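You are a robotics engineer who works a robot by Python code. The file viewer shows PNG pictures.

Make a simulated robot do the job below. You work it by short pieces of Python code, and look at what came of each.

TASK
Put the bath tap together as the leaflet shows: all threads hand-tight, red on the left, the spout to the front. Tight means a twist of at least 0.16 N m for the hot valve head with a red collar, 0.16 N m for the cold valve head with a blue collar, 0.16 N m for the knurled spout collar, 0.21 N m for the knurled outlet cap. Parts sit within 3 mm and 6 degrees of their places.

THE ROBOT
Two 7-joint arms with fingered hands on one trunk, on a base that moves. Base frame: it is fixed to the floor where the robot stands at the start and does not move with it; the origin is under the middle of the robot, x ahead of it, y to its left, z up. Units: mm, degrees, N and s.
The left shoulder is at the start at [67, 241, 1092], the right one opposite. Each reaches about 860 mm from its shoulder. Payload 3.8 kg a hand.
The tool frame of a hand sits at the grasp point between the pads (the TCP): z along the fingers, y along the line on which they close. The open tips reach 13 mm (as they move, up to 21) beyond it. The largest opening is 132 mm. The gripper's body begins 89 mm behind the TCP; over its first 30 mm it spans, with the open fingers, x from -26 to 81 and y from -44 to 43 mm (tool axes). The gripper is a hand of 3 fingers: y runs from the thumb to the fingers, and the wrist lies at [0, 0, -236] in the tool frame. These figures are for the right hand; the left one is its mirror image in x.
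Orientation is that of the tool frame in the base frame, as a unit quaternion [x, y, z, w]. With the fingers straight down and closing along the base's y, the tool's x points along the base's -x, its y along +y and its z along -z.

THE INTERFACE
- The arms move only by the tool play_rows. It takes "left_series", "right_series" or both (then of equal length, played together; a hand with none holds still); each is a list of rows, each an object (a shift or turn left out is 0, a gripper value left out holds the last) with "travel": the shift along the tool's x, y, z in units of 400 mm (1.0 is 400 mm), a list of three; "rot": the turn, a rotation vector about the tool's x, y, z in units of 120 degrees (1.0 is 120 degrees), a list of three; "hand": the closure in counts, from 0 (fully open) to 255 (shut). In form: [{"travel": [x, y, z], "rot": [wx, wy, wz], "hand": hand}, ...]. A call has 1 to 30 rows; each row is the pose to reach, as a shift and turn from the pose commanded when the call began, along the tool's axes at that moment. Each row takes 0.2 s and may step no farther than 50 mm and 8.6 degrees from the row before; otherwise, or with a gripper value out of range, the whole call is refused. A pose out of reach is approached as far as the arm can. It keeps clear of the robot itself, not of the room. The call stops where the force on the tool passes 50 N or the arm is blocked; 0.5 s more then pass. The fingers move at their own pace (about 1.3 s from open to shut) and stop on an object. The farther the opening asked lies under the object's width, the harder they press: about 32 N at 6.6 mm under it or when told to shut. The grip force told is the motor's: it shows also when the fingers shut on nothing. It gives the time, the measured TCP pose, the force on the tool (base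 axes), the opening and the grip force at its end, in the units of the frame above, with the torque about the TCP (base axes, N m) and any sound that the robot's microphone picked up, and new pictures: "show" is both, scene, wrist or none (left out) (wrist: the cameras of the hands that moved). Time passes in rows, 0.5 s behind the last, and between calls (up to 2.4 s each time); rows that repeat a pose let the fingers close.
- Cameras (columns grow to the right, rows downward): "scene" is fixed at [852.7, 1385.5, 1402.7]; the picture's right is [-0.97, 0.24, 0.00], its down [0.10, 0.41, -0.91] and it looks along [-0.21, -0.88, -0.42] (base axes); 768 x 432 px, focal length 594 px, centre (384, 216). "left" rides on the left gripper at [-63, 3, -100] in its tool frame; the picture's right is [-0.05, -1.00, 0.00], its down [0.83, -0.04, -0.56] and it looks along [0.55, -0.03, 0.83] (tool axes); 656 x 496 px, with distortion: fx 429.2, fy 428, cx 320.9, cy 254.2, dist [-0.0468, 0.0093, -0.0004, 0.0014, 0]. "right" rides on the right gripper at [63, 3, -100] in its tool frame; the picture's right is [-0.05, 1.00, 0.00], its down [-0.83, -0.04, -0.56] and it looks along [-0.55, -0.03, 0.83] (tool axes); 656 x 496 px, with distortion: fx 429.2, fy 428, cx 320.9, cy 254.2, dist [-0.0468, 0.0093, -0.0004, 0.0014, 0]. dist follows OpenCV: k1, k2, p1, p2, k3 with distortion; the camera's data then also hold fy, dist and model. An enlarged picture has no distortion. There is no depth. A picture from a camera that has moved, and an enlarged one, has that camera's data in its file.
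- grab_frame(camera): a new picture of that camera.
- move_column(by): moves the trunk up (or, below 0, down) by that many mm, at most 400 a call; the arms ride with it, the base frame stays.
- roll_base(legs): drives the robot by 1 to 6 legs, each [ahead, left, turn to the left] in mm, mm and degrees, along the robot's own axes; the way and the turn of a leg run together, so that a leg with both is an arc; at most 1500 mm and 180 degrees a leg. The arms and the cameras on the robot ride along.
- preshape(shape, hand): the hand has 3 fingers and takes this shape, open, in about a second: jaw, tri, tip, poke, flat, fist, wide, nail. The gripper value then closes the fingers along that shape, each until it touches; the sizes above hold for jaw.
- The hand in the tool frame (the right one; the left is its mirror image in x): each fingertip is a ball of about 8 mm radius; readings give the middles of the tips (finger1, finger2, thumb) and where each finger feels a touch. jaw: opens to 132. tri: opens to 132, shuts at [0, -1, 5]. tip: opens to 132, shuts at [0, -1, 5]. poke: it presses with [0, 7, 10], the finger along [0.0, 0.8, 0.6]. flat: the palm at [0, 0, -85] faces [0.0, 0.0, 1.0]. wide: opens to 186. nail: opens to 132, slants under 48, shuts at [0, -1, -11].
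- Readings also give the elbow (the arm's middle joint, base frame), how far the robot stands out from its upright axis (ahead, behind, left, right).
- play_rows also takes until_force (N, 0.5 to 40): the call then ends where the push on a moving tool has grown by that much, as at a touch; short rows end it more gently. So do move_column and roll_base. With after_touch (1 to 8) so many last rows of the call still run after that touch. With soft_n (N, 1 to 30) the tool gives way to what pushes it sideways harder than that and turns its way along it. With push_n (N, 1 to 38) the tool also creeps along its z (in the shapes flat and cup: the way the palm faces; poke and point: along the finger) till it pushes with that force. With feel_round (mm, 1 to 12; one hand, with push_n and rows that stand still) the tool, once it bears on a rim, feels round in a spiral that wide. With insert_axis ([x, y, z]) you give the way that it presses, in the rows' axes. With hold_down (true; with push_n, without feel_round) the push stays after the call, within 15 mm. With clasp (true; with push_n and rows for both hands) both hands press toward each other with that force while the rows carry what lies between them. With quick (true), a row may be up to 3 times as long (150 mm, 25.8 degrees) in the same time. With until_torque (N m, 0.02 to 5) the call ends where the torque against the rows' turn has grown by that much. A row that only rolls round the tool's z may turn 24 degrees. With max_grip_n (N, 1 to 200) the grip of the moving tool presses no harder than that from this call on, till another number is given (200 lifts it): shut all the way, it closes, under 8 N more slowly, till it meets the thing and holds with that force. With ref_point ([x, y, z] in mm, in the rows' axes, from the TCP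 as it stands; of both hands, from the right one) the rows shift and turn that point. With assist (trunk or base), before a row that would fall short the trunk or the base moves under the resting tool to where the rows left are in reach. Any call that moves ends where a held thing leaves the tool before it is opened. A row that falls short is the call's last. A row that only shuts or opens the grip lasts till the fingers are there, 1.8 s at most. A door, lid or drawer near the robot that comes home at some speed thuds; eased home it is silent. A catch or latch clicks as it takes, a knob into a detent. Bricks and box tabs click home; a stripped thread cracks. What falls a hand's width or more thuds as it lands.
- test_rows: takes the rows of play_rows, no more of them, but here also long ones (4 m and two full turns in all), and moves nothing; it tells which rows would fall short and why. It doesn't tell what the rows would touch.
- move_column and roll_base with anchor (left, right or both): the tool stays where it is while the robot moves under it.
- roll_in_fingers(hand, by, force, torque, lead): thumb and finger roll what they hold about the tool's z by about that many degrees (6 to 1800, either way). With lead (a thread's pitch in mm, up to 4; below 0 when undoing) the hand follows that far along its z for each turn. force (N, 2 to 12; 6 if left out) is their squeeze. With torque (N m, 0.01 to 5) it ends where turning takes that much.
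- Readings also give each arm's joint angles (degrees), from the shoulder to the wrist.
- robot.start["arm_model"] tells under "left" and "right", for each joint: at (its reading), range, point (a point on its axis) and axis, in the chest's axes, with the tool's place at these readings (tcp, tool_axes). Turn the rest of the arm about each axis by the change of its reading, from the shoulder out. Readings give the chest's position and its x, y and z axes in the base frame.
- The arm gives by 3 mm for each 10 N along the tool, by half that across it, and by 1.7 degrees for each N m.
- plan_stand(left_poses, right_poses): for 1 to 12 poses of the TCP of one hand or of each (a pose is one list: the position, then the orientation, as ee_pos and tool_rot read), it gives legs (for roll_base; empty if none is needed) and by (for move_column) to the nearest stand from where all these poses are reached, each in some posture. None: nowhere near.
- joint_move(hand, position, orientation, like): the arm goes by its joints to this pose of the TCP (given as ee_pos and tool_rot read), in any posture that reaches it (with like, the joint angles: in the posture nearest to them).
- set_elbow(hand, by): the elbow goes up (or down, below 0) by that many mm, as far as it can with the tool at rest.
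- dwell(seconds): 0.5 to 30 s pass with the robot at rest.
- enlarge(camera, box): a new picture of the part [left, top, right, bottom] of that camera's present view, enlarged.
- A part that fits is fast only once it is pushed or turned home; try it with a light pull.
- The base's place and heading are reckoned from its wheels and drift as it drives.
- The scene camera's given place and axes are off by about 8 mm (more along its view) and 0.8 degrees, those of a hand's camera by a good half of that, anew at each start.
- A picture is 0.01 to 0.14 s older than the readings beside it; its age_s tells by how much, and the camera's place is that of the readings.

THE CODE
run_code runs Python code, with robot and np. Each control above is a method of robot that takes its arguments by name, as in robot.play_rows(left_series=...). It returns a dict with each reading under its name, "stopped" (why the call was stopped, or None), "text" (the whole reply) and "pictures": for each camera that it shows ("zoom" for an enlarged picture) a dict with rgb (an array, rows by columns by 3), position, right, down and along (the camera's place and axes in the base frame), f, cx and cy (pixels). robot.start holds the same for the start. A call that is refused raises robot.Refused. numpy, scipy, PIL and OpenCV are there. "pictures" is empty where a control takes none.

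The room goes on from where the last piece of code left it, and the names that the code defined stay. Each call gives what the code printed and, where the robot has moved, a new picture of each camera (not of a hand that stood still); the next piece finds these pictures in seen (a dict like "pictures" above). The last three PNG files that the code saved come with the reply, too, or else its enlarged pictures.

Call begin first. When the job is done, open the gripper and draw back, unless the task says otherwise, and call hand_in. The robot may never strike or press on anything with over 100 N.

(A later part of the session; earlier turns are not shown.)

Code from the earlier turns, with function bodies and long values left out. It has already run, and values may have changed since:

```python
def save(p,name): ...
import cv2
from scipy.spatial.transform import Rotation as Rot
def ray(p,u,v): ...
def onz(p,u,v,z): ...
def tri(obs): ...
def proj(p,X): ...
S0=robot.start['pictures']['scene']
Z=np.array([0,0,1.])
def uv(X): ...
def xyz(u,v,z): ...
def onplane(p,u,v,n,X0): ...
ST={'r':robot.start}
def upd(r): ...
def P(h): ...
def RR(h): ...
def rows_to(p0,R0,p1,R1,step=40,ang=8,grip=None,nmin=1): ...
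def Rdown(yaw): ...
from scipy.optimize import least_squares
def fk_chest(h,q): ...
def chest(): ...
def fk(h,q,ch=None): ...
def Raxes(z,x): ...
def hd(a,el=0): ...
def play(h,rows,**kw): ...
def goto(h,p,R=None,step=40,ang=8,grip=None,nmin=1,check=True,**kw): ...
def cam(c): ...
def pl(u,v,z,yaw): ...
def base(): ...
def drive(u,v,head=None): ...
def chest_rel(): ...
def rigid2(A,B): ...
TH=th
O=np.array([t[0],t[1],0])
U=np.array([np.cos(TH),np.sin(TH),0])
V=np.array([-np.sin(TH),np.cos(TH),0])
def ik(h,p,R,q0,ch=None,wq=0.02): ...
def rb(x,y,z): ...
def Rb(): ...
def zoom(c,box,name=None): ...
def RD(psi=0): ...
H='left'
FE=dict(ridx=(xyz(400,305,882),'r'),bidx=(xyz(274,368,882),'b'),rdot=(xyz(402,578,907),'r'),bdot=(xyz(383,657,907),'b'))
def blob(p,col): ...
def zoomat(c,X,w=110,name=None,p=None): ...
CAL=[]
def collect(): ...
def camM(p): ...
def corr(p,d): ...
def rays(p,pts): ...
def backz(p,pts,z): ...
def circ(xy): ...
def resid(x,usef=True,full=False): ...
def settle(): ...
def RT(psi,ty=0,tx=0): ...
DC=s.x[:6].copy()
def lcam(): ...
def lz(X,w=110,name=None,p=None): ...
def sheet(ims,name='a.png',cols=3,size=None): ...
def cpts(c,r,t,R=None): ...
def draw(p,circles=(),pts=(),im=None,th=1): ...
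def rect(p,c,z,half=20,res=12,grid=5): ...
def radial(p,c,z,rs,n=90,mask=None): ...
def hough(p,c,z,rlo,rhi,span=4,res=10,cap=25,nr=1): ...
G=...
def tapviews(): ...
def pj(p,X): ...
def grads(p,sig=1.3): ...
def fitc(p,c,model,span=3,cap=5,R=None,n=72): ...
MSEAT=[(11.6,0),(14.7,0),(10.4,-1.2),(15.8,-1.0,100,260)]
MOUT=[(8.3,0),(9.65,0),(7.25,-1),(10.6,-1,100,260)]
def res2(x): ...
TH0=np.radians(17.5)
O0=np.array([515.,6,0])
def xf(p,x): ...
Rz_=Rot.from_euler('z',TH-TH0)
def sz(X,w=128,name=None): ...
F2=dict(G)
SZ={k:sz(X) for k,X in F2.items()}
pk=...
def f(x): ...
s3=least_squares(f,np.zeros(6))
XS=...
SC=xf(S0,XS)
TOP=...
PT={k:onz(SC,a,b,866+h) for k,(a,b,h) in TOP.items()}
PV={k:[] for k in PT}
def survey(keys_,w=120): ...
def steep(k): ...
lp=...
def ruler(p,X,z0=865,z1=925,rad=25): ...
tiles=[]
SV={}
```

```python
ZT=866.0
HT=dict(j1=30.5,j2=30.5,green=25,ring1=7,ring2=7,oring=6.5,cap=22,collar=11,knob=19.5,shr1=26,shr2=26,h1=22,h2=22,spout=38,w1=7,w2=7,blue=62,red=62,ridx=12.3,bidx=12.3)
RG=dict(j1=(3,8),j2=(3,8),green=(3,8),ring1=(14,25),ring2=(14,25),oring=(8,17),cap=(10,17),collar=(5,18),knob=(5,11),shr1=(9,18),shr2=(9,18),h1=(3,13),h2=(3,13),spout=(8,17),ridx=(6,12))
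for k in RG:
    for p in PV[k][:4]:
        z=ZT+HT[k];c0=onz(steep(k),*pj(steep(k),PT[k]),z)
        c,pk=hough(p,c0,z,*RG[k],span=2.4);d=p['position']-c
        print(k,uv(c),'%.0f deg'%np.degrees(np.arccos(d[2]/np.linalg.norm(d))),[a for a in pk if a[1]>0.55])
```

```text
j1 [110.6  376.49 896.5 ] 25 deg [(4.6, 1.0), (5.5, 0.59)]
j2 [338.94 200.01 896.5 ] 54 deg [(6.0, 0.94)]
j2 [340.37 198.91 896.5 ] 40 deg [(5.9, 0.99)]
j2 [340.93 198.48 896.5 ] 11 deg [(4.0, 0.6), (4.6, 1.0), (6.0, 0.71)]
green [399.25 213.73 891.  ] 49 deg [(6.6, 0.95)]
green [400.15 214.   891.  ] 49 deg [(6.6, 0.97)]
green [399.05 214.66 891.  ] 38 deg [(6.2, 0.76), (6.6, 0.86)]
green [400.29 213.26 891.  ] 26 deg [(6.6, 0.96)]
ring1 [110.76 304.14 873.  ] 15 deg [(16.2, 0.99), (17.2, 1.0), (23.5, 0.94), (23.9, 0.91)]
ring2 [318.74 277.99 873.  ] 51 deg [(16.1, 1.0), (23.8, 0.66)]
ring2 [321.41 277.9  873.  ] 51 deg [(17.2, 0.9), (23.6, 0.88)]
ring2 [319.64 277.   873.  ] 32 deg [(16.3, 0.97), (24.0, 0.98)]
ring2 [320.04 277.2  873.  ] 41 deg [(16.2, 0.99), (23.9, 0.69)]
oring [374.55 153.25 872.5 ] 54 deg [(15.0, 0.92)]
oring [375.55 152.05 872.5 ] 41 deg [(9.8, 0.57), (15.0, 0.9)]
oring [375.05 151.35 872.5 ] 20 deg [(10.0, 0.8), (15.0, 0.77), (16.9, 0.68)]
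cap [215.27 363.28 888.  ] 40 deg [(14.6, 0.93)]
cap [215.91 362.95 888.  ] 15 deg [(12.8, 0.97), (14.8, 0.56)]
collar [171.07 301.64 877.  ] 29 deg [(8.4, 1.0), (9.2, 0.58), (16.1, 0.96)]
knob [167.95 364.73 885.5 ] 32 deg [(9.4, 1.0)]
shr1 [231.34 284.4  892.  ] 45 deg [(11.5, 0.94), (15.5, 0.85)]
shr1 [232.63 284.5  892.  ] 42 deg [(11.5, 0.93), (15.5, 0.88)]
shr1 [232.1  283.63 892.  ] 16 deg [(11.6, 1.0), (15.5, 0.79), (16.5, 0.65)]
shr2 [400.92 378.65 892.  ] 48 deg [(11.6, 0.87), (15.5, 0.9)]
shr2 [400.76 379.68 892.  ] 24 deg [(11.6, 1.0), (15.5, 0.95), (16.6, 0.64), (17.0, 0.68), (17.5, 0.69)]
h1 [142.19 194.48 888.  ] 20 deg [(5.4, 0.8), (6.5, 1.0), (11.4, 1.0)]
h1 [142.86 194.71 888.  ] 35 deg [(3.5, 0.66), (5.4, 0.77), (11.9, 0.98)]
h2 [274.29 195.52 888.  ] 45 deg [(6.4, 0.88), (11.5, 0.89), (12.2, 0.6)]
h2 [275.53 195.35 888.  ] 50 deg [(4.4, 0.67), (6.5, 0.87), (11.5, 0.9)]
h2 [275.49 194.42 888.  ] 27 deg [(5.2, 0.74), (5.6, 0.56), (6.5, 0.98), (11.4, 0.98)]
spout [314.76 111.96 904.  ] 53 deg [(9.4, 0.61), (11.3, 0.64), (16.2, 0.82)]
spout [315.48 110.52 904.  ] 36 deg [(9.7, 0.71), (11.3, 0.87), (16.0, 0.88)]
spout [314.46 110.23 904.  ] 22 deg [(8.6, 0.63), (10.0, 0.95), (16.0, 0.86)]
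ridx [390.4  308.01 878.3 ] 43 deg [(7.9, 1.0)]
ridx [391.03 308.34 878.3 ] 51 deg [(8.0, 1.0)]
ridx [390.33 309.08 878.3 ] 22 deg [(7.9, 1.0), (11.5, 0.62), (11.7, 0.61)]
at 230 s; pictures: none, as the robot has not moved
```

```python
CMD=[P(H),RR(H)];LOG=[]
def status(r=None):
    r=r or ST['r']
    return 'tcp %s F %s T %s gap %.1f grip %.1f %s'%(uv(r['left_ee_pos']),np.array(r['left_force']),np.array(r['left_wrist_torque']),r['left_finger_gap'],r['left_finger_force'],('STOP: '+r['stopped']) if r['stopped'] else '')
def extra(r):
    return [l for l in r['text'].split('\n') if not l.startswith(('clock','right','left_ee','left_tool','left_force','left_wrist','left_finger_','left_shape','left_elbow','trunk','robot x','stands out','chest','left_joint','stops so far'))]
def mv(p=None,R=None,step=40,ang=8,grip=None,nmin=1,hold=0,check=True,sync=0.0,**kw):
    p=CMD[0] if p is None else np.array(p,float);R=CMD[1] if R is None else R
    while True:
        rows=rows_to(CMD[0],CMD[1],p,R,step,ang,grip,nmin);n=len(rows)
        last=n+hold<=30
        part=rows+[rows[-1]]*hold if last else rows[:min(n-1,28)]
        if check and (np.linalg.norm(p-CMD[0])>8 or (CMD[1].inv()*R).magnitude()>0.05):
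            t=robot.test_rows(left_series=part)['text']
            if not t.startswith('every row'): raise RuntimeError(t[:400])
        r=play(H,part,**kw)
        if r['stopped'] or any(k in kw for k in('push_n','soft_n')):
            CMD[0],CMD[1]=P(H),RR(H)
            return r
        e=part[-1];CMD[0]=CMD[0]+CMD[1].apply(np.array(e['travel'])*400);CMD[1]=CMD[1]*Rot.from_rotvec(np.radians(np.array(e['rot'])*120))
        if last: break
    ep=P(H)-CMD[0];er=(CMD[1].inv()*RR(H)).as_rotvec();LOG.append(np.r_[ep,np.degrees(er)])
    if sync: CMD[0]=CMD[0]+sync*ep;CMD[1]=CMD[1]*Rot.from_rotvec(sync*er)
    return r
def rel(d,**kw): return mv(CMD[0]+np.array(d,float),**kw)
def cnt(gap): return float(np.clip(255*(1-gap/132.0),0,255))
def grip(gap,n=2,**kw):
    r=play(H,[{'hand':int(round(cnt(gap)))}]*n,**kw);return r
def yc(r_): return -0.6+((8+r_)-np.sqrt((8+r_)**2-144))/2
def tcp_for(c,r_,R,z):
    p=np.array([c[0],c[1],z])-R.apply([0,yc(r_),0]);return p
PT['j2']=xyz(340.6,198.7,896.5);PT['j1']=xyz(110.6,376.4,896.5);PT['green']=xyz(399.9,213.6,891)
R=RD(-31)
grip(30)
for z in (960,935,915):
    r=mv(tcp_for(PT['j2'],6,R,z),R,hold=2);print(status(),LOG[-1])
MJ=[(4.6,0),(6,-1.4,90,270),(9.5,-24,-100,100)]
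p=lz(PT['j2']-[0,0,10],200);c,sc=fitc(p,PT['j2'],MJ);print(uv(c),sc,RR(H).inv().apply(c-P(H)),yc(6))
print(r['left_fingertips'])
tips=[P(H)+RR(H).apply(t) for t in r['left_fingertips']]
def drawballs(p,im,tips,rad=8):
    for t in tips:
        d=t-p['position'];Rm=Raxes(d,[1,0,0.1]).as_matrix();im=draw(p,[(t,rad,(255,255,0),Rm)],im=im)
    return im
pw=lcam()
sheet([draw(p,[(c+[0,0,m[1]],m[0]) for m in MJ]),drawballs(pw,draw(pw),tips)],size=(656,500))
```

```text
tcp [341.53 200.78 956.2 ] F [ 0.2  0.7 -0.5] T [ 0.   -0.02 -0.02] gap 30.3 grip 0.1  [-0.38 -0.46 -3.8   0.03  0.23  0.47]
tcp [344.61 199.88 930.6 ] F [0.7 0.2 0.6] T [-0.01  0.01 -0.03] gap 30.3 grip 0.1  [ 2.82 -0.36 -4.4  -0.09  0.24  0.36]
tcp [344.82 201.81 911.6 ] F [ 0.3 -0.1 -0.3] T [0.   0.01 0.  ] gap 30.3 grip 0.0  [ 2.42  1.54 -3.4  -0.09  0.24  0.36]
[339.6  198.93 896.5 ] 0.5490625887631272 [-3.02  5.14 15.1 ] 2.794448724536011
[[-12.0, 22.6, 5.4], [12.1, 22.7, 5.8], [0.3, -23.9, 4.3]]
at 236 s; pictures: scene, left, a.png
```

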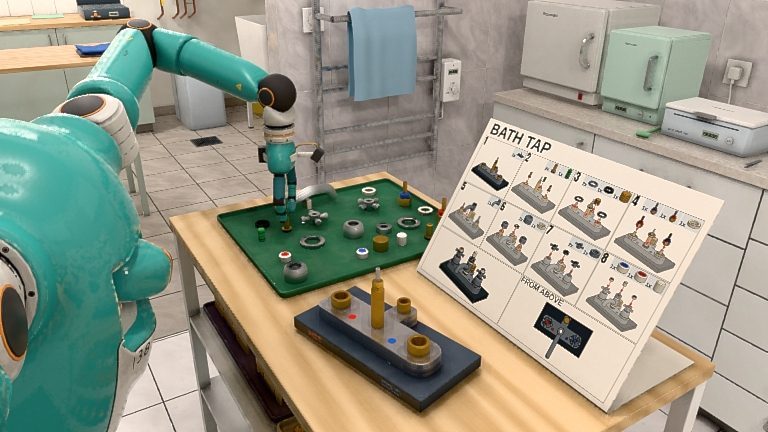

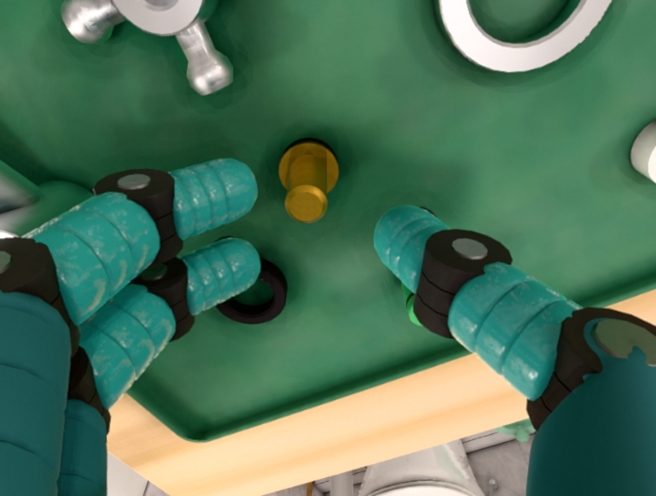

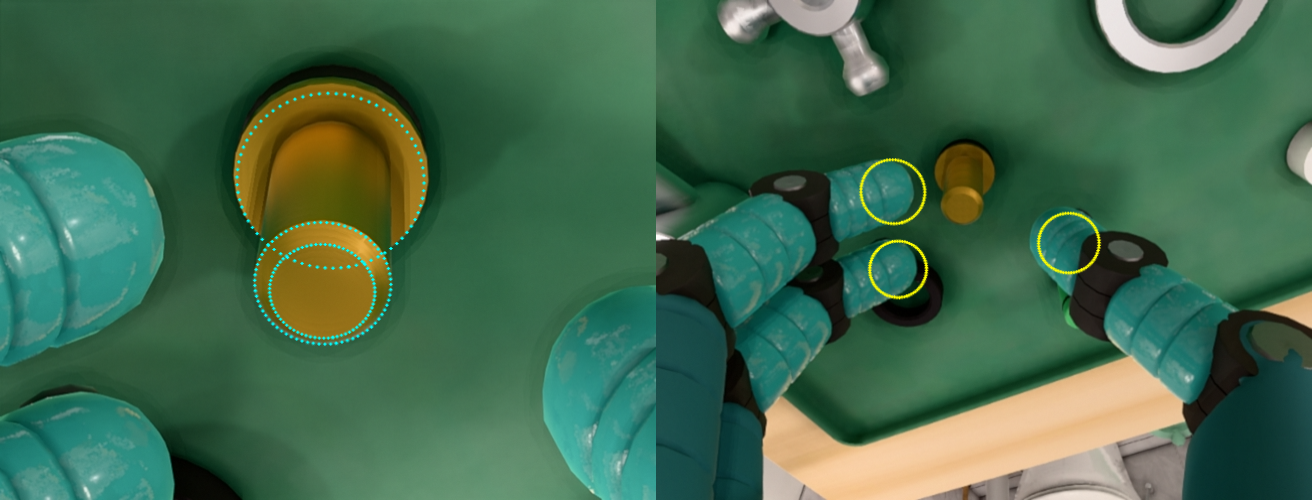

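```python
MJ=[(4.6,0),(6,-1.4,90,270),(9.5,-28,-90,90),(9.4,-31,-70,70)]
def look(X,model,w=200,span=3,dz=0):
    p=lz(np.array(X)+[0,0,dz],w);c,sc=fitc(p,X,model,span);return c,sc,p
def intool(c): return RR(H).inv().apply(c-P(H))
c,sc,p=look(PT['j2'],MJ,dz=-10);print('now',uv(P(H)),uv(c),intool(c))
r=upd(robot.dwell(seconds=2));c,sc,p=look(PT['j2'],MJ,dz=-10);print('dwell',uv(P(H)),uv(c),intool(c),r['left_fingertips'])
for d in [(-2,0,0),(-2,0,0),(0,-2,0),(0,0,2),(1,0,0),(1,0,0),(-1,0,0),(0,1,0),(0,-1,0),(0,0,-2),(-1,0,0)]:
    p0=P(H);t0_=intool(c)
    r=rel(d[0]*U+d[1]*V+d[2]*Z,hold=1);c,sc,p=look(PT['j2'],MJ,dz=-10)
    print(d,'read',uv(P(H))-uv(p0),'obj',uv(c),'err',LOG[-1],r['chest position'])
save(lcam(),'a.png')
```

```text
now [344.82 201.81 911.6 ] [339.6  198.93 896.5 ] [-3.02  5.14 15.1 ]
dwell [344.37 201.74 911.6 ] [339.66 198.91 896.5 ] [-2.59  4.84 15.1 ] [[-12.0, 22.6, 5.4], [12.1, 22.7, 5.8], [0.3, -23.9, 4.3]]
(-2, 0, 0) read [-3.88 -1.25  1.3 ] obj [339.65 199.55 896.5 ] err [ 0.62 -0.44 -2.1  -0.1   0.13  0.36] [1146.1, 687.2, 1120.6]
(-2, 0, 0) read [-1.27  0.94 -0.4 ] obj [341.17 198.7  896.5 ] err [ 1.02  0.69 -2.5  -0.1   0.13  0.36] [1146.1, 687.2, 1120.6]
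(0, -2, 0) read [-0.91 -1.49 -0.2 ] obj [339.43 198.8  896.5 ] err [-0.    0.89 -2.7  -0.1   0.13  0.36] [1146.2, 687.2, 1120.6]
(0, 0, 2) read [ 0.23 -1.23  2.3 ] obj [341.03 199.25 896.5 ] err [ 0.6  -0.21 -2.4  -0.1   0.13  0.36] [1146.2, 687.2, 1120.6]
(1, 0, 0) read [3.1  0.14 1.6 ] obj [338.47 198.55 896.5 ] err [ 2.55  0.57 -0.8  -0.1   0.13  0.36] [1146.2, 687.2, 1120.6]
(1, 0, 0) read [ 0.67 -0.85 -1.4 ] obj [340.11 198.95 896.5 ] err [ 2.5  -0.34 -2.2  -0.1   0.13  0.36] [1146.2, 687.2, 1120.6]
(-1, 0, 0) read [-1.87  1.67  0.6 ] obj [339.84 200.24 896.5 ] err [ 1.15  0.97 -1.6  -0.1   0.13  0.36] [1146.2, 687.2, 1120.6]
(0, 1, 0) read [-0.32  1.58  0.1 ] obj [340.37 200.1  896.5 ] err [ 0.66  1.42 -1.5  -0.1   0.13  0.36] [1146.1, 687.2, 1120.6]
(0, -1, 0) read [ 0.77 -2.46 -0.3 ] obj [340.29 198.23 896.5 ] err [ 1.85  0.27 -1.8  -0.1   0.13  0.36] [1146.2, 687.2, 1120.6]
(0, 0, -2) read [-0.73  0.03 -1.7 ] obj [339.78 198.62 896.5 ] err [ 1.15  0.07 -1.5  -0.1   0.13  0.36] [1146.2, 687.2, 1120.6]
(-1, 0, 0) read [-1.45  0.06 -1.  ] obj [340.19 199.09 896.5 ] err [ 0.7  -0.01 -2.5  -0.1   0.13  0.36] [1146.2, 687.2, 1120.6]
at 244 s; pictures: scene, left, a.png
```

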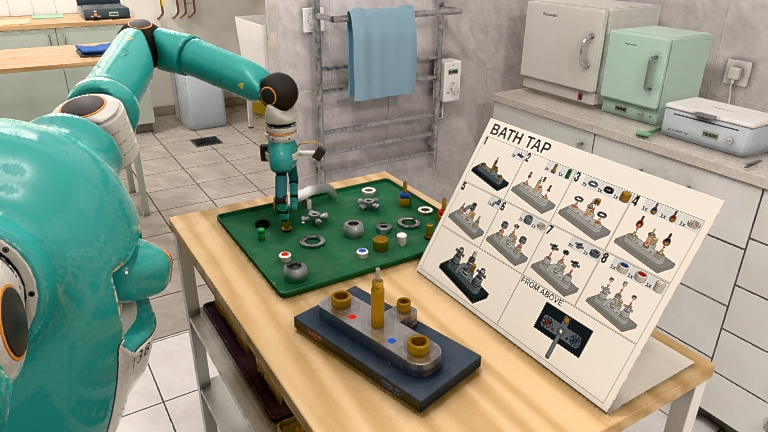

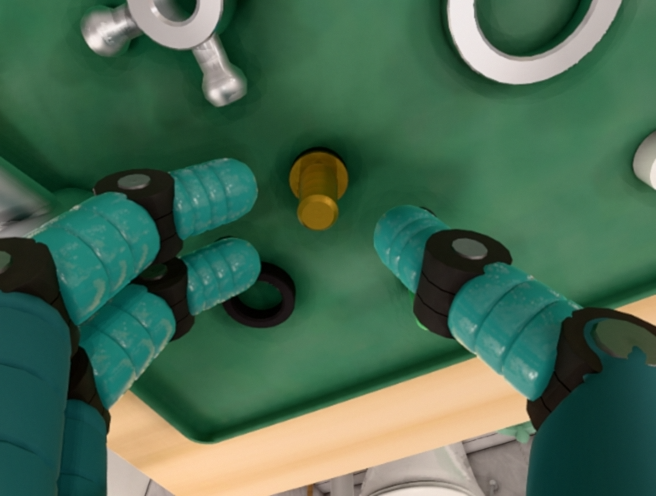

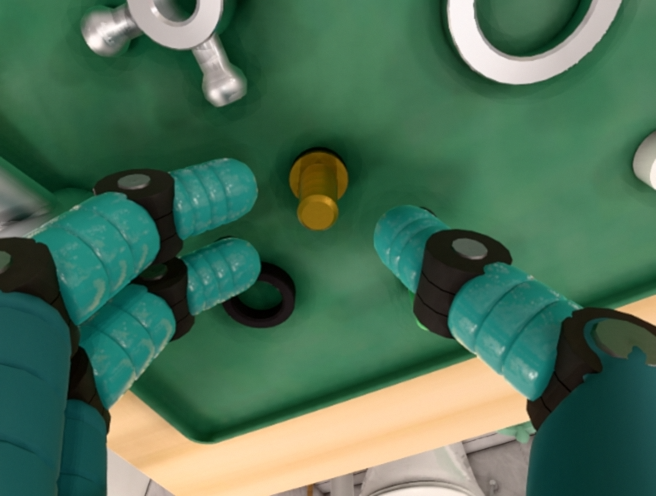

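```python
KF={'var':0.3**2}
CMD[0]=CMD[0]+np.mean([l[:3] for l in LOG[-9:]],0);CMD[1]=RR(H)
def mv(p=None,R=None,step=40,ang=8,grip=None,nmin=1,hold=1,check=True,contact=False,**kw):
    p=CMD[0].copy() if p is None else np.array(p,float);R=CMD[1] if R is None else R
    while True:
        rows=rows_to(CMD[0],CMD[1],p,R,step,ang,grip,nmin);n=len(rows)
        last=n+hold<=30
        part=rows+[rows[-1]]*hold if last else rows[:min(n-1,28)]
        if check and (np.linalg.norm(p-CMD[0])>8 or (CMD[1].inv()*R).magnitude()>0.05):
            t=robot.test_rows(left_series=part)['text']
            if not t.startswith('every row'): raise RuntimeError(t[:400])
        r=play(H,part,**kw)
        if r['stopped'] or any(k in kw for k in('push_n','soft_n')):
            resync();return r
        e=part[-1];d=CMD[1].apply(np.array(e['travel'])*400);a=np.array(e['rot'])*120
        CMD[0]=CMD[0]+d;CMD[1]=CMD[1]*Rot.from_rotvec(np.radians(a))
        KF['var']+=0.1**2+(0.01*np.linalg.norm(d))**2+(0.02*np.linalg.norm(a))**2
        if last: break
    ep=P(H)-CMD[0];er=(CMD[1].inv()*RR(H)).as_rotvec();LOG.append(np.r_[ep,np.degrees(er)])
    if not contact:
        K=KF['var']/(KF['var']+0.65**2);CMD[0]=CMD[0]+K*ep;KF['var']*=1-K
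        CMD[1]=CMD[1]*Rot.from_rotvec(0.7*er)
    return r
def resync(): CMD[0],CMD[1]=P(H),RR(H);KF['var']=0.8**2
def fixcam(p):
    q=corr(p,DC);q['position']=q['position']+(CMD[0]-P(H));return q
def lcam(): return fixcam(cam('left'))
def lz(X,w=110,name=None,p=None):
    p=p or lcam(); return fixcam(zoomat('left',X,w,name,p))
def intool(c): return CMD[1].inv().apply(np.array(c)-CMD[0])
def centre(X,model,want,R,z,w=200,span=3,dz=0,tol=0.25,its=4):
    """move in the level plane till the feature X stands at 'want' (tool x,y)"""
    for i in range(its):
        c,sc,p=look(X,model,w,span,dz);t=intool(c)
        tgt=np.array([c[0],c[1],z])-R.apply([want[0],want[1],0])
        e=tgt-CMD[0];print(' seen',uv(c),'score %.2f'%sc,'in tool',t,'move',e)
        X=c
        if np.linalg.norm(e[:2])<tol and abs(e[2])<0.6: break
        mv(tgt,R)
    return c,p
R=RD(-31)
c,p=centre(PT['j2'],MJ,(0,yc(6)+1),R,912,dz=-10)
PT['j2']=c
r=rel([0,0,893-CMD[0][2]],step=8,until_force=4);print(status(),uv(CMD[0]))
c,sc,p=look(PT['j2'],MJ,260,dz=-10);print(intool(c))
sheet([draw(p,[(c+[0,0,m[1]],m[0]) for m in MJ]),sz(c)],size=(768,560))
```

```text
seen [341.16 199.15 896.5 ] score 0.61 in tool [ 1.49 -1.02 16.61] move [ 2.55  4.32 -1.11]
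 seen [340.84 197.61 896.5 ] score 0.59 in tool [ 0.65  5.43 15.53] move [ 0.32 -1.77 -0.02]
 seen [339.91 199.3  896.5 ] score 0.60 in tool [-1.69  2.74 15.87] move [-1.49  1.39 -0.36]
 seen [340.81 197.52 896.5 ] score 0.62 in tool [ 1.91  5.02 15.6 ] move [ 1.52 -1.63 -0.1 ]
tcp [343.5  200.34 894.7 ] F [-0.3  0.6  0.5] T [ 0.01  0.   -0.01] gap 30.3 grip 0.1  [342.95 200.62 893.37]
[-3.41  3.43 -3.16]
at 247 s; pictures: scene, left, a.png
```

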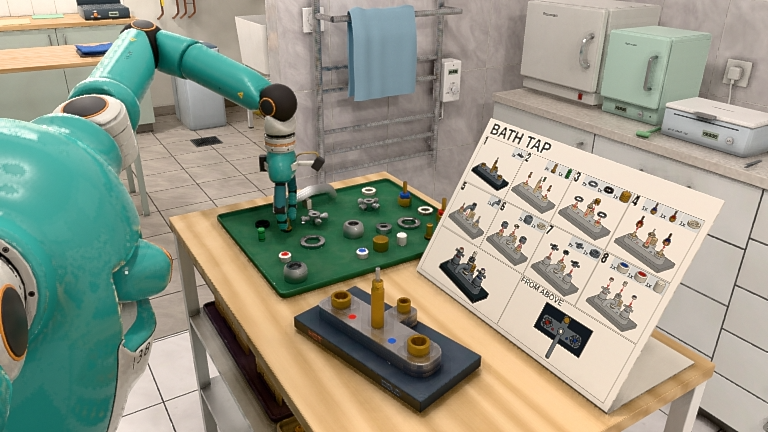

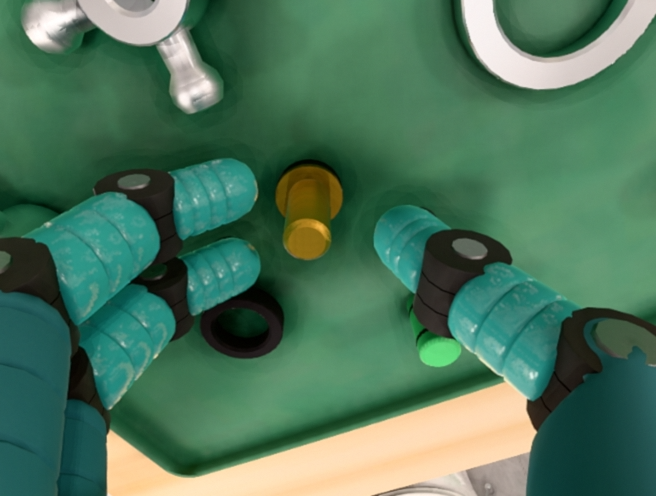

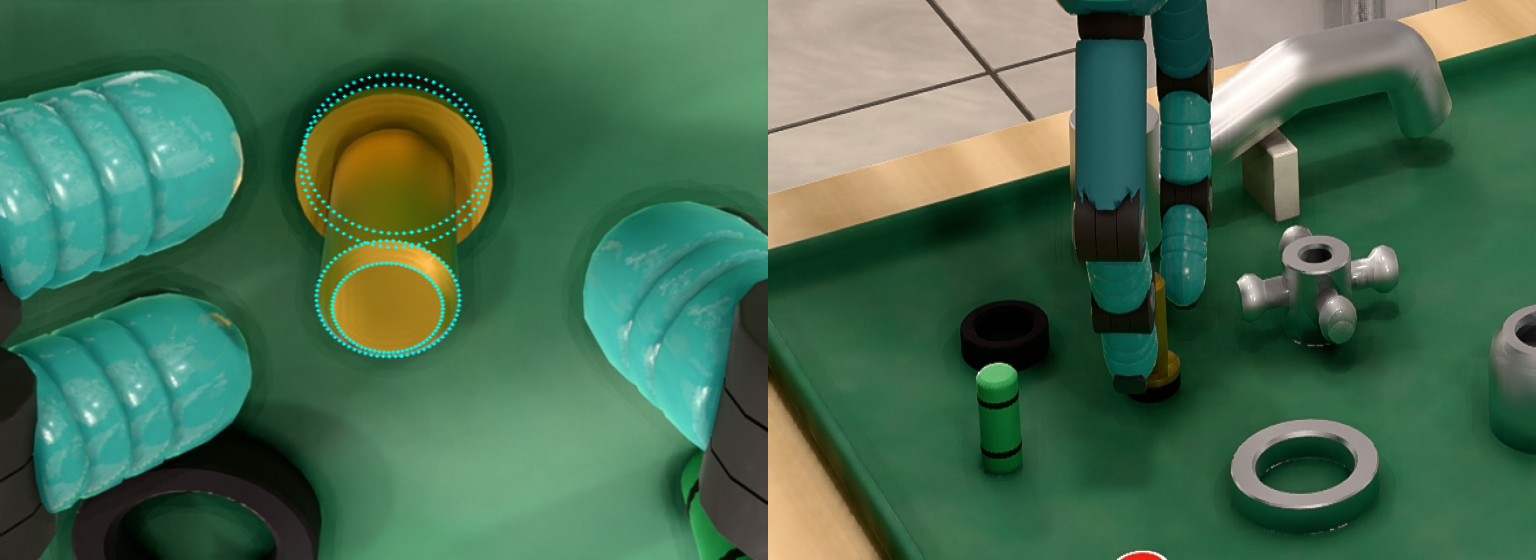

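```python
ms=np.array([o['R'].inv().apply(o['z']['position']-o['tcp']) for o in CAL]);rs=Rot.from_matrix([o['R'].as_matrix().T@camM(o['z']) for o in CAL])
print(np.median(ms,0),ms.std(0));MR=rs.mean();print(MR.as_matrix(),np.degrees((MR.inv()*rs).as_rotvec()).std(0))
MP=np.median(ms,0)
def toolof(p):
    R=Rot.from_matrix(camM(p))*MR.inv();return np.array(p['position'])-R.apply(MP),R
for i in range(2):
    r=rel([0.5*(1-2*i),0,0]);print('reply',P(H))
    for j in range(4):
        p=cam('left');print('  pic',toolof(p)[0],p['age_s'],np.degrees((toolof(p)[1].inv()*RR(H)).as_rotvec()))
    r=settle();print('  dwell',P(H),r['clock'])
```

```text
[ -63.35    2.98 -100.08] [0.75 1.21 0.81]
[[-0.05  0.83  0.55]
 [-1.   -0.04 -0.03]
 [-0.   -0.55  0.83]] [0.09 0.08 0.08]
reply [807.5 306.2 894.8]
  pic [806.74 305.26 893.53] 0.024 [ 0.02 -0.07  0.01]
  pic [806.74 305.26 893.53] 0.024 [ 0.02 -0.07  0.01]
  pic [806.74 305.26 893.53] 0.024 [ 0.02 -0.07  0.01]
  pic [806.74 305.26 893.53] 0.024 [ 0.02 -0.07  0.01]
  dwell [807.4 306.2 894.9] 247.8
reply [805.6 305.3 892.2]
  pic [805.43 304.99 893.1 ] 0.022 [ 0.03  0.04 -0.09]
  pic [805.43 304.99 893.1 ] 0.022 [ 0.03  0.04 -0.09]
  pic [805.43 304.99 893.1 ] 0.022 [ 0.03  0.04 -0.09]
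  pic [805.43 304.99 893.1 ] 0.022 [ 0.03  0.04 -0.09]
  dwell [805.7 305.3 892.2] 248.8
at 249 s; pictures: scene
```

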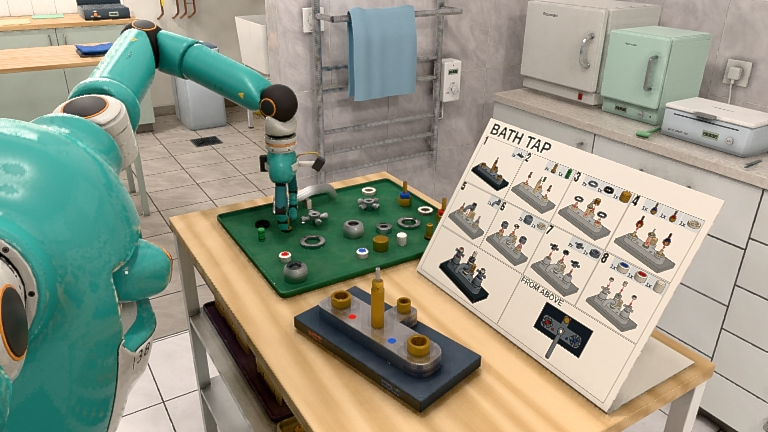

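```python
MP=np.array([-63.2,3.0,-100.1]);MS=[]
KF['pic']=None;KF['rv']=0.1**2
def fuse(p):
    key=tuple(np.round(p['position'],2))
    if KF['pic'] is not None and KF.get('n')==ST.get('n',0): return
    KF['pic']=key;KF['n']=ST.get('n',0)
    t,R=toolof(p);MS.append(RR(H).inv().apply(np.array(p['position'])-P(H)))
    K=KF['var']/(KF['var']+0.62**2);CMD[0]=CMD[0]+K*(t-CMD[0]);KF['var']*=1-K
    CMD[1]=CMD[1]*Rot.from_rotvec(0.35*(CMD[1].inv()*R).as_rotvec())
def upd(r): ST['r']=r; ST['n']=ST.get('n',0)+1; return r
def fixcam(p):
    fuse(p);q=dict(p);q['position']=CMD[0]+CMD[1].apply(MP);q['right'],q['down'],q['along']=(CMD[1]*MR).as_matrix().T
    return corr(q,DC)
resync();r=rel([0,0,0.3]);r=rel([0,0,-0.3])
c,p=centre(PT['j2'],MJ,(0,yc(6)+1),R,893,w=260,dz=-10)
c,sc,p=look(c,MJ,260,dz=-10);print(intool(c))
sheet([draw(p,[(c+[0,0,m[1]],m[0]) for m in MJ]),sz(c)],size=(768,560))
```

```text
seen [340.08 198.93 896.5 ] score 0.67 in tool [-0.68  2.41 -3.8 ] move [-0.37  1.47  0.28]
 seen [340.35 200.05 896.5 ] score 0.66 in tool [-0.69  2.5  -3.83] move [-0.4   1.44  0.33]
 seen [339.85 199.48 896.5 ] score 0.67 in tool [-0.17  4.59 -3.8 ] move [-0.34 -0.74  0.31]
 seen [340.29 199.69 896.5 ] score 0.67 in tool [ 0.46  3.39 -3.28] move [ 0.54  0.3  -0.21]
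[-0.44  3.3  -3.37]
at 252 s; pictures: scene, a.png
```

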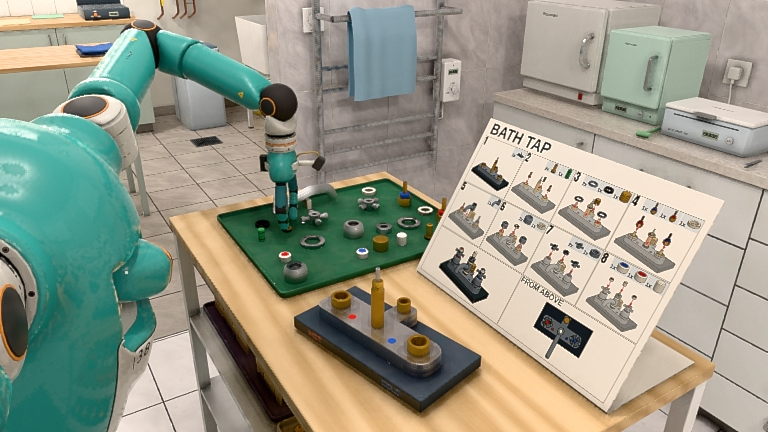

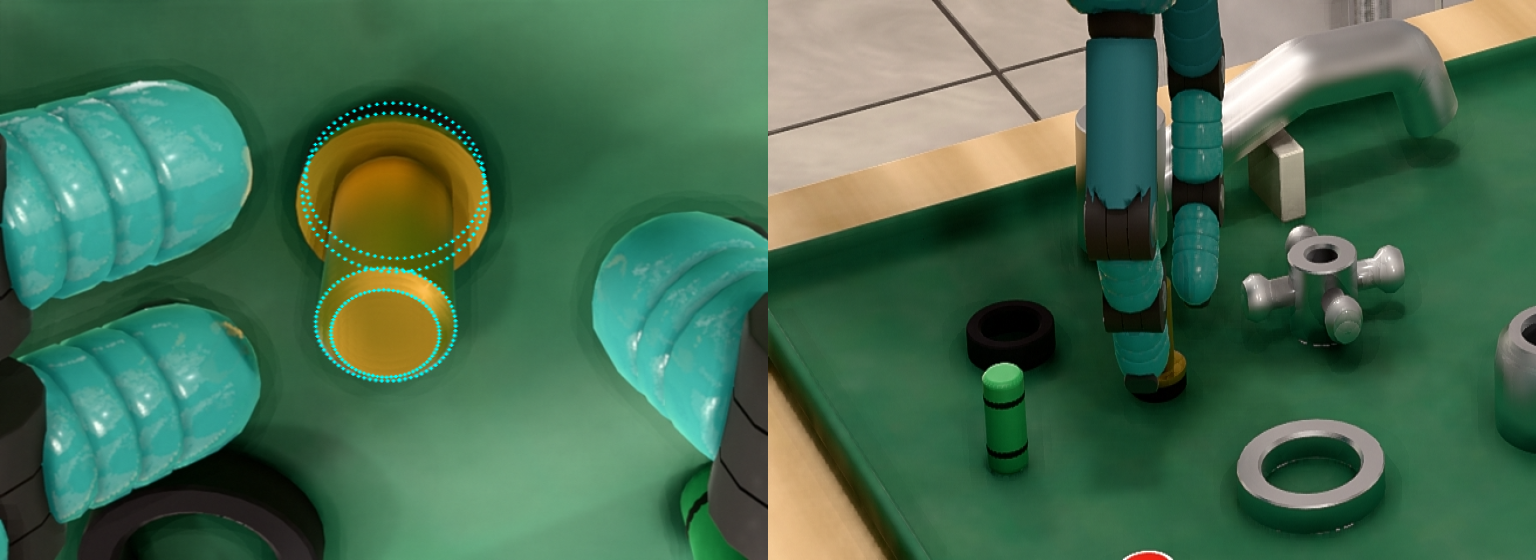

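```python
r=rel([0,0,894.8-CMD[0][2]])
c0,sc,p=look(c,MJ,260,dz=-10);print(intool(c0))
r=play(H,[{'hand':255}]*3,max_grip_n=7);print(status(),extra(r))
r=settle();print(status(),extra(r))
c,sc,p=look(c0,MJ,260,dz=-10);print(intool(c),sc)
sheet([draw(p,[(c+[0,0,m[1]],m[0]) for m in MJ]),sz(c)],size=(768,560))
```

```text
[-0.08  3.36 -1.8 ]
tcp [342.04 201.67 894.6 ] F [ 0.5 -0.2  0.3] T [-0.01  0.    0.01] gap 0.0 grip 5.1  ['left_mean force: [-0.09, 0.05, 0.3]', 'left_fingertips: [[-12.2, 7.7, 6.1], [12.7, 7.7, 4.7], [-0.1, -8.6, 4.0]]', 'left_touch: [[-6.1, 6.2, 5.7], [5.9, 6.0, 4.6], [0.3, -1.3, 4.2]]', "left joints allow a turn about the tool's z of: [110.0, -230.0]"]
tcp [342.1  201.54 894.4 ] F [ 0.   0.  -0.1] T [-0.01  0.01  0.01] gap 0.0 grip 5.5  ['left_mean force: [-0.43, -0.15, -0.34]', 'left_fingertips: [[-12.2, 7.7, 6.1], [12.7, 7.7, 4.7], [-0.1, -8.6, 4.0]]', 'left_touch: [[-6.2, 6.4, 4.3], [5.4, 4.9, 4.6], [0.2, -1.1, 3.9]]']
[ 0.02  4.56 -1.85] 0.5784796691165074
at 255 s; pictures: scene, left, a.png
```

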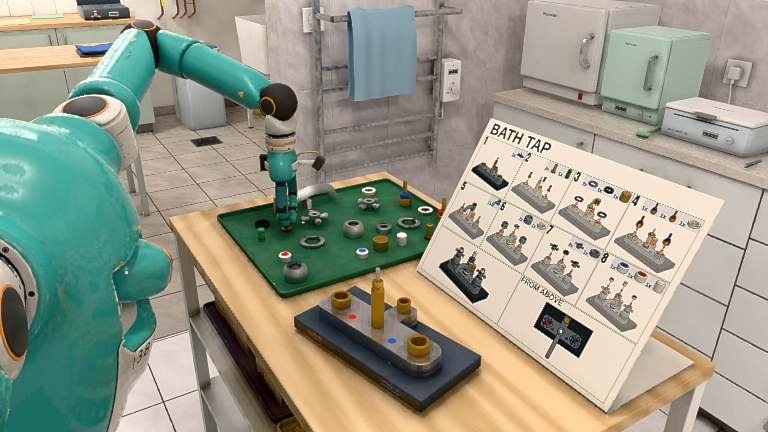

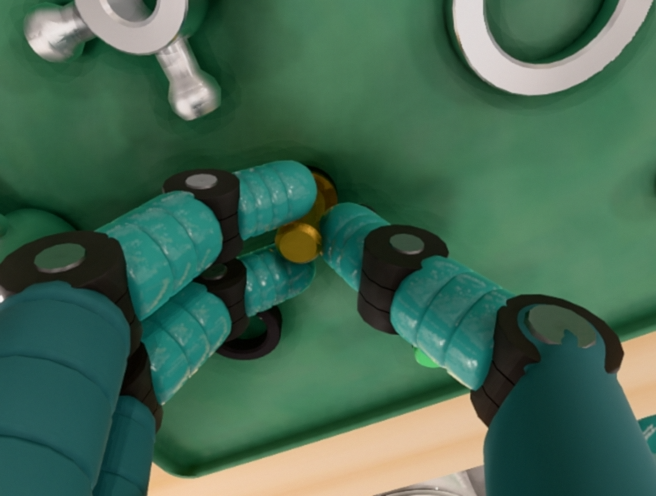

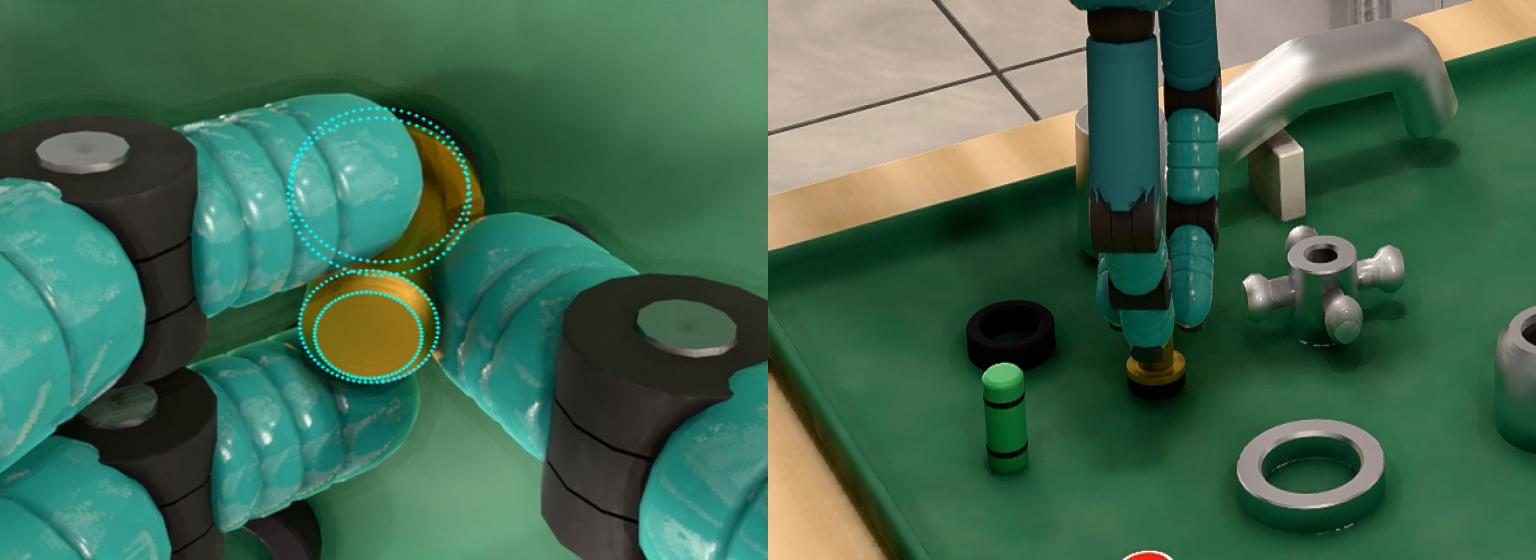

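```python
r=rel([0,0,12],step=4);print(status(),extra(r))
ct=CMD[0]+CMD[1].apply([0,4.56,-1.85])
c,sc,p=look(ct,MJ[:2],200,dz=-10);print(intool(c),sc)
s_=sz(c)
sheet([draw(p,[(c+[0,0,m[1]],m[0]) for m in MJ]),draw(s_,[(c+[0,0,m[1]],m[0]) for m in MJ])],size=(768,560))
```

```text
tcp [342.25 202.01 906.  ] F [0.4 1.1 0.4] T [-0.01 -0.01 -0.06] gap 0.0 grip 5.6  ['left_fingertips: [[-12.2, 7.7, 6.1], [12.7, 7.7, 4.7], [-0.3, -8.0, 3.7]]', 'left_touch: [[-6.4, 6.3, 5.0], [5.7, 6.1, 5.4], [-0.6, -0.6, 3.9]]', "left joints allow a turn about the tool's z of: [100.0, -230.0]"]
[ 0.01  5.12 -1.97] 0.6264596713505299
at 256 s; pictures: scene, left, a.png
```

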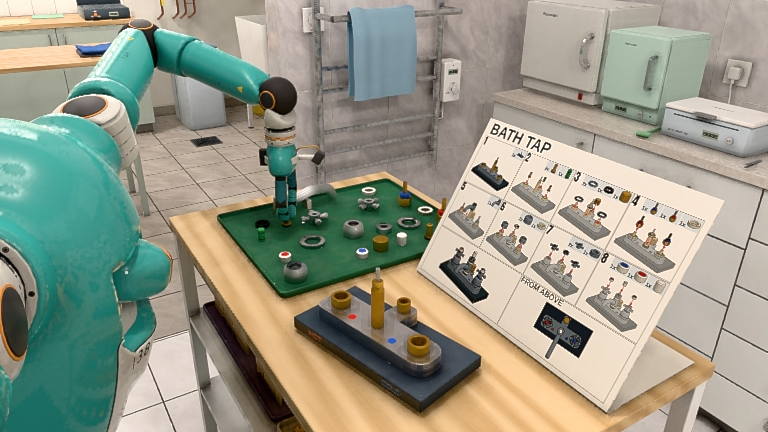

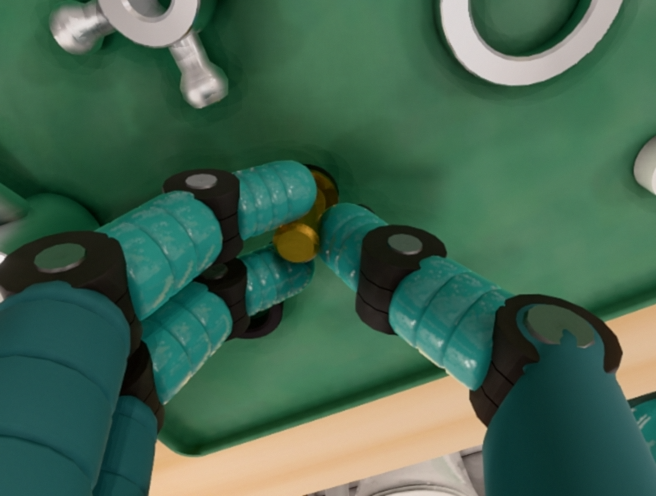

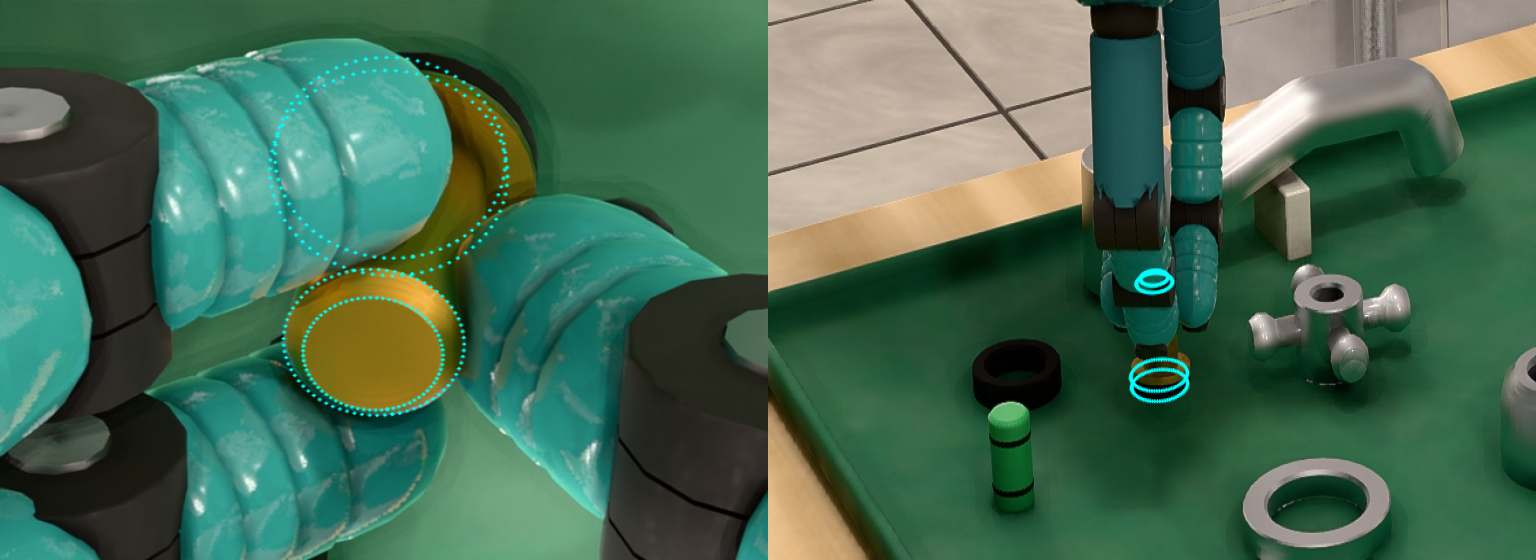

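```python
def jstate(w=200):
    ct=CMD[0]+CMD[1].apply([0,5,-1.85]);p=lz(ct-[0,0,10],w)
    c,sc=fitc(p,ct,MJ[:2]);cb,sb=fitc(p,c-[0,0,31],[(9.5,3,-100,0),(9.4,0,-90,0)],4.5)
    cb2,sb2=fitc(p,c-[0,0,31],[(9.5,3,0,100),(9.4,0,0,90)],4.5)
    if sb2>sb: cb,sb=cb2,sb2
    print('top',intool(c),'%.2f'%sc,'foot',intool(cb),'%.2f'%sb);return c,cb,p
c,cb,p=jstate()
r=upd(robot.dwell(seconds=4));print(status(),extra(r))
c,cb,p=jstate()
sheet([draw(p,[(c,4.6),(cb,9.4),(cb+[0,0,3],9.5)])])
```

```text
top [ 0.12  5.13 -1.85] 0.60 foot [-1.65  9.79 29.12] 0.67
tcp [342.25 202.01 906.  ] F [-1.   0.4  0. ] T [-0.03 -0.04 -0.03] gap 0.0 grip 5.8  ['left_mean force: [0.18, 0.13, -0.32]', 'left_fingertips: [[-12.2, 7.7, 6.1], [12.7, 7.7, 4.7], [-0.3, -8.0, 3.7]]', 'left_touch: [[-6.4, 6.3, 4.8], [6.3, 5.8, 5.5], [0.4, -1.2, 3.4]]']
top [ 0.03  5.15 -1.94] 0.62 foot [-1.7   9.76 29.03] 0.68
at 260 s; pictures: scene, a.png
```

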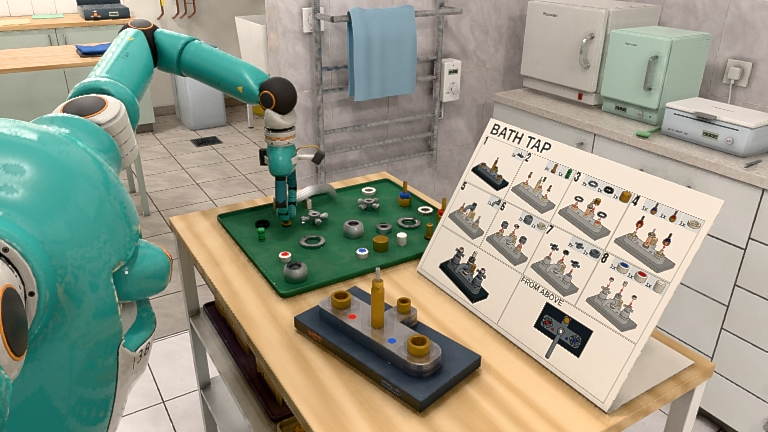

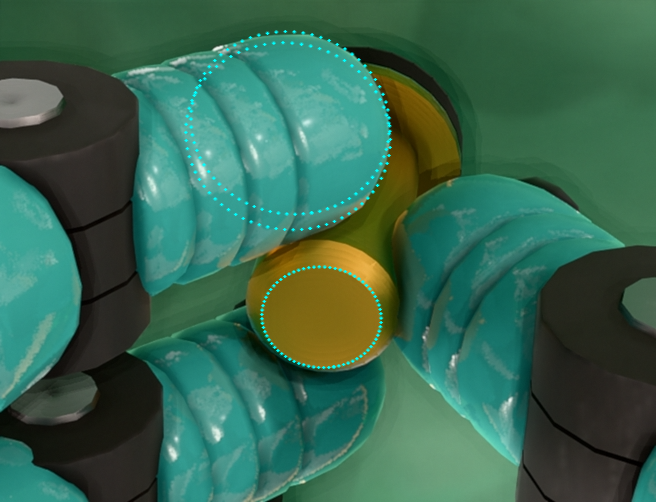

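```python
def fmask(p):
    im=cv2.GaussianBlur(p['rgb'].astype(np.float32),(0,0),1.5);R_,G_,B_=im[...,0],im[...,1],im[...,2]
    m=((G_-R_)>0.22*G_+4)&(B_>0.84*G_)&(B_<1.2*G_)
    m=cv2.morphologyEx(m.astype(np.uint8),cv2.MORPH_OPEN,np.ones((5,5)));m=cv2.morphologyEx(m,cv2.MORPH_CLOSE,np.ones((15,15)))
    return cv2.dilate(m,np.ones((9,9)))>0
def grads(p,sig=1.3):
    if 'gx' not in p:
        im=cv2.GaussianBlur(p['rgb'].astype(np.float32),(0,0),sig)
        p['gx']=cv2.Sobel(im,cv2.CV_32F,1,0)/8;p['gy']=cv2.Sobel(im,cv2.CV_32F,0,1)/8
        if not p.get('nomask'):
            m=fmask(p);p['gx'][m]=0;p['gy'][m]=0
    return p['gx'],p['gy']
def jstate(w=200):
    ct=CMD[0]+CMD[1].apply([0,5,-1.85]);p=lz(ct-[0,0,10],w);Rm=(CMD[1]*Rot.from_euler('x',180,degrees=True)).as_matrix()
    c,sc=fitc(p,ct,MJ[:2],R=Rm);cb,sb=fitc(p,c+CMD[1].apply([0,-2,31]),[(9.5,3,-100,100),(9.4,0,-90,90)],3,R=Rm,n=144)
    print('top',intool(c),'%.2f'%sc,'foot',intool(cb),'%.2f'%sb);return c,cb,p
c,cb,p=jstate()
im=draw(p,[(c,4.6),(cb,9.4),(cb+[0,0,3],9.5)]);im2=p['rgb'].copy();im2[fmask(p)]//=3
sheet([im,im2])
```

```text
top [ 0.05  5.2  -1.85] 0.58 foot [ 1.07  3.12 29.15] 0.34
at 260 s; pictures: a.png
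```

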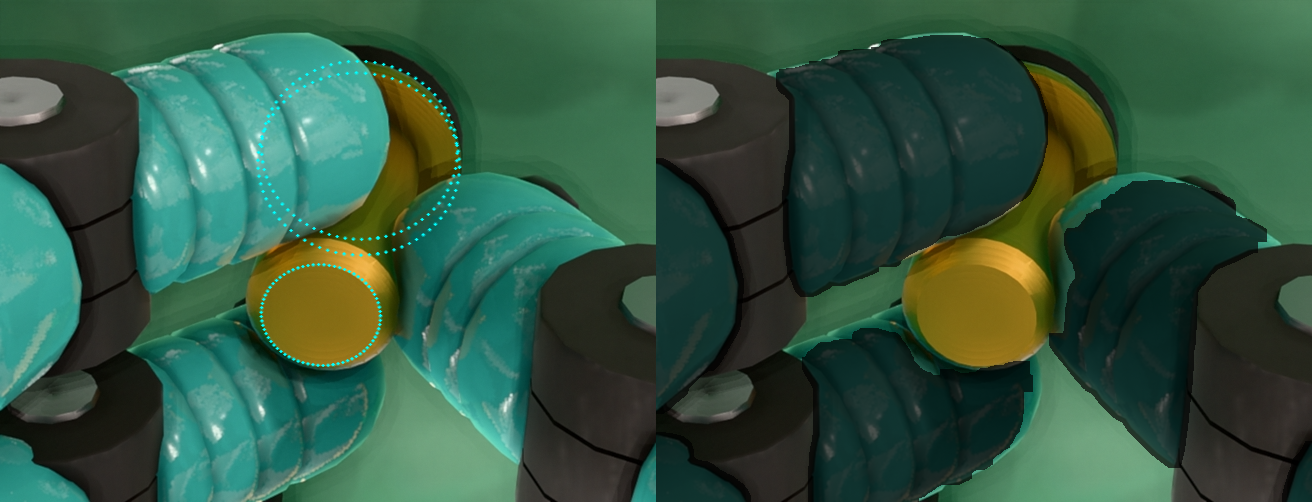

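```python
def upright(axis,psi):
    a=np.array(axis,float);a/=np.linalg.norm(a);w=np.cross(a,[0,0,1.]);s_=np.linalg.norm(w)
    return RD(psi)*(Rot.from_rotvec(w/s_*np.arcsin(s_)) if s_>1e-9 else Rot.identity())
HELD=dict(foot=np.array([-0.2,2.9,29.1]),top=np.array([0.05,5.2,-1.85]))
def held_R(psi): return upright(HELD['foot']-HELD['top'],psi)
def footpos(): return CMD[0]+CMD[1].apply(HELD['foot'])
def foot_to(X,R=None,**kw):
    R=CMD[1] if R is None else R
    return mv(np.array(X,float)-R.apply(HELD['foot']),R,**kw)
def at(X,z): return np.array([X[0],X[1],z])
foot_to(at(footpos(),955),step=15)
foot_to(at(G['hot'],955),held_R(-31),step=25)
r=foot_to(at(G['hot'],928),step=8);print(status(),extra(r))
def seatlook(k,w=260):
    m=MOUT if k=='out' else MSEAT
    p=lz(G[k]+[0,0,4],w);c,sc=fitc(p,G[k],m,2.5);print(k,'seen',uv(c),'%.2f'%sc,'foot-seat',uv(footpos())-uv(c));return c,p,m
c,p,m=seatlook('hot');f_=footpos();s_=sz(G['hot']+[0,0,10])
ov=[(f_,9.4,(255,0,255)),(f_+[0,0,6],9.5,(255,0,255)),(f_+[0,0,31],4.6,(255,0,255))]
sheet([draw(p,[(c+[0,0,a[1]],a[0]) for a in m]+ov),draw(s_,ov+[(G['hot'],11.6)])[:,100:668]],size=(768,585))
```

```text
tcp [401.83 551.12 956.7 ] F [-0.6  0.2 -0.1] T [0.   0.01 0.01] gap 0.0 grip 7.5  ['left_fingertips: [[-11.4, 7.9, 4.7], [12.4, 5.2, 4.5], [0.0, -6.0, 3.2]]', 'left_touch: [[-6.1, 6.4, 4.7], [5.9, 6.6, 3.9], [0.7, -0.3, 4.6]]', "left joints allow a turn about the tool's z of: [160.0, -220.0]"]
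hot seen [398.26 546.13 922.39] 0.31 foot-seat [0.91 0.56 5.38]
at 266 s; pictures: scene, left, a.png
```

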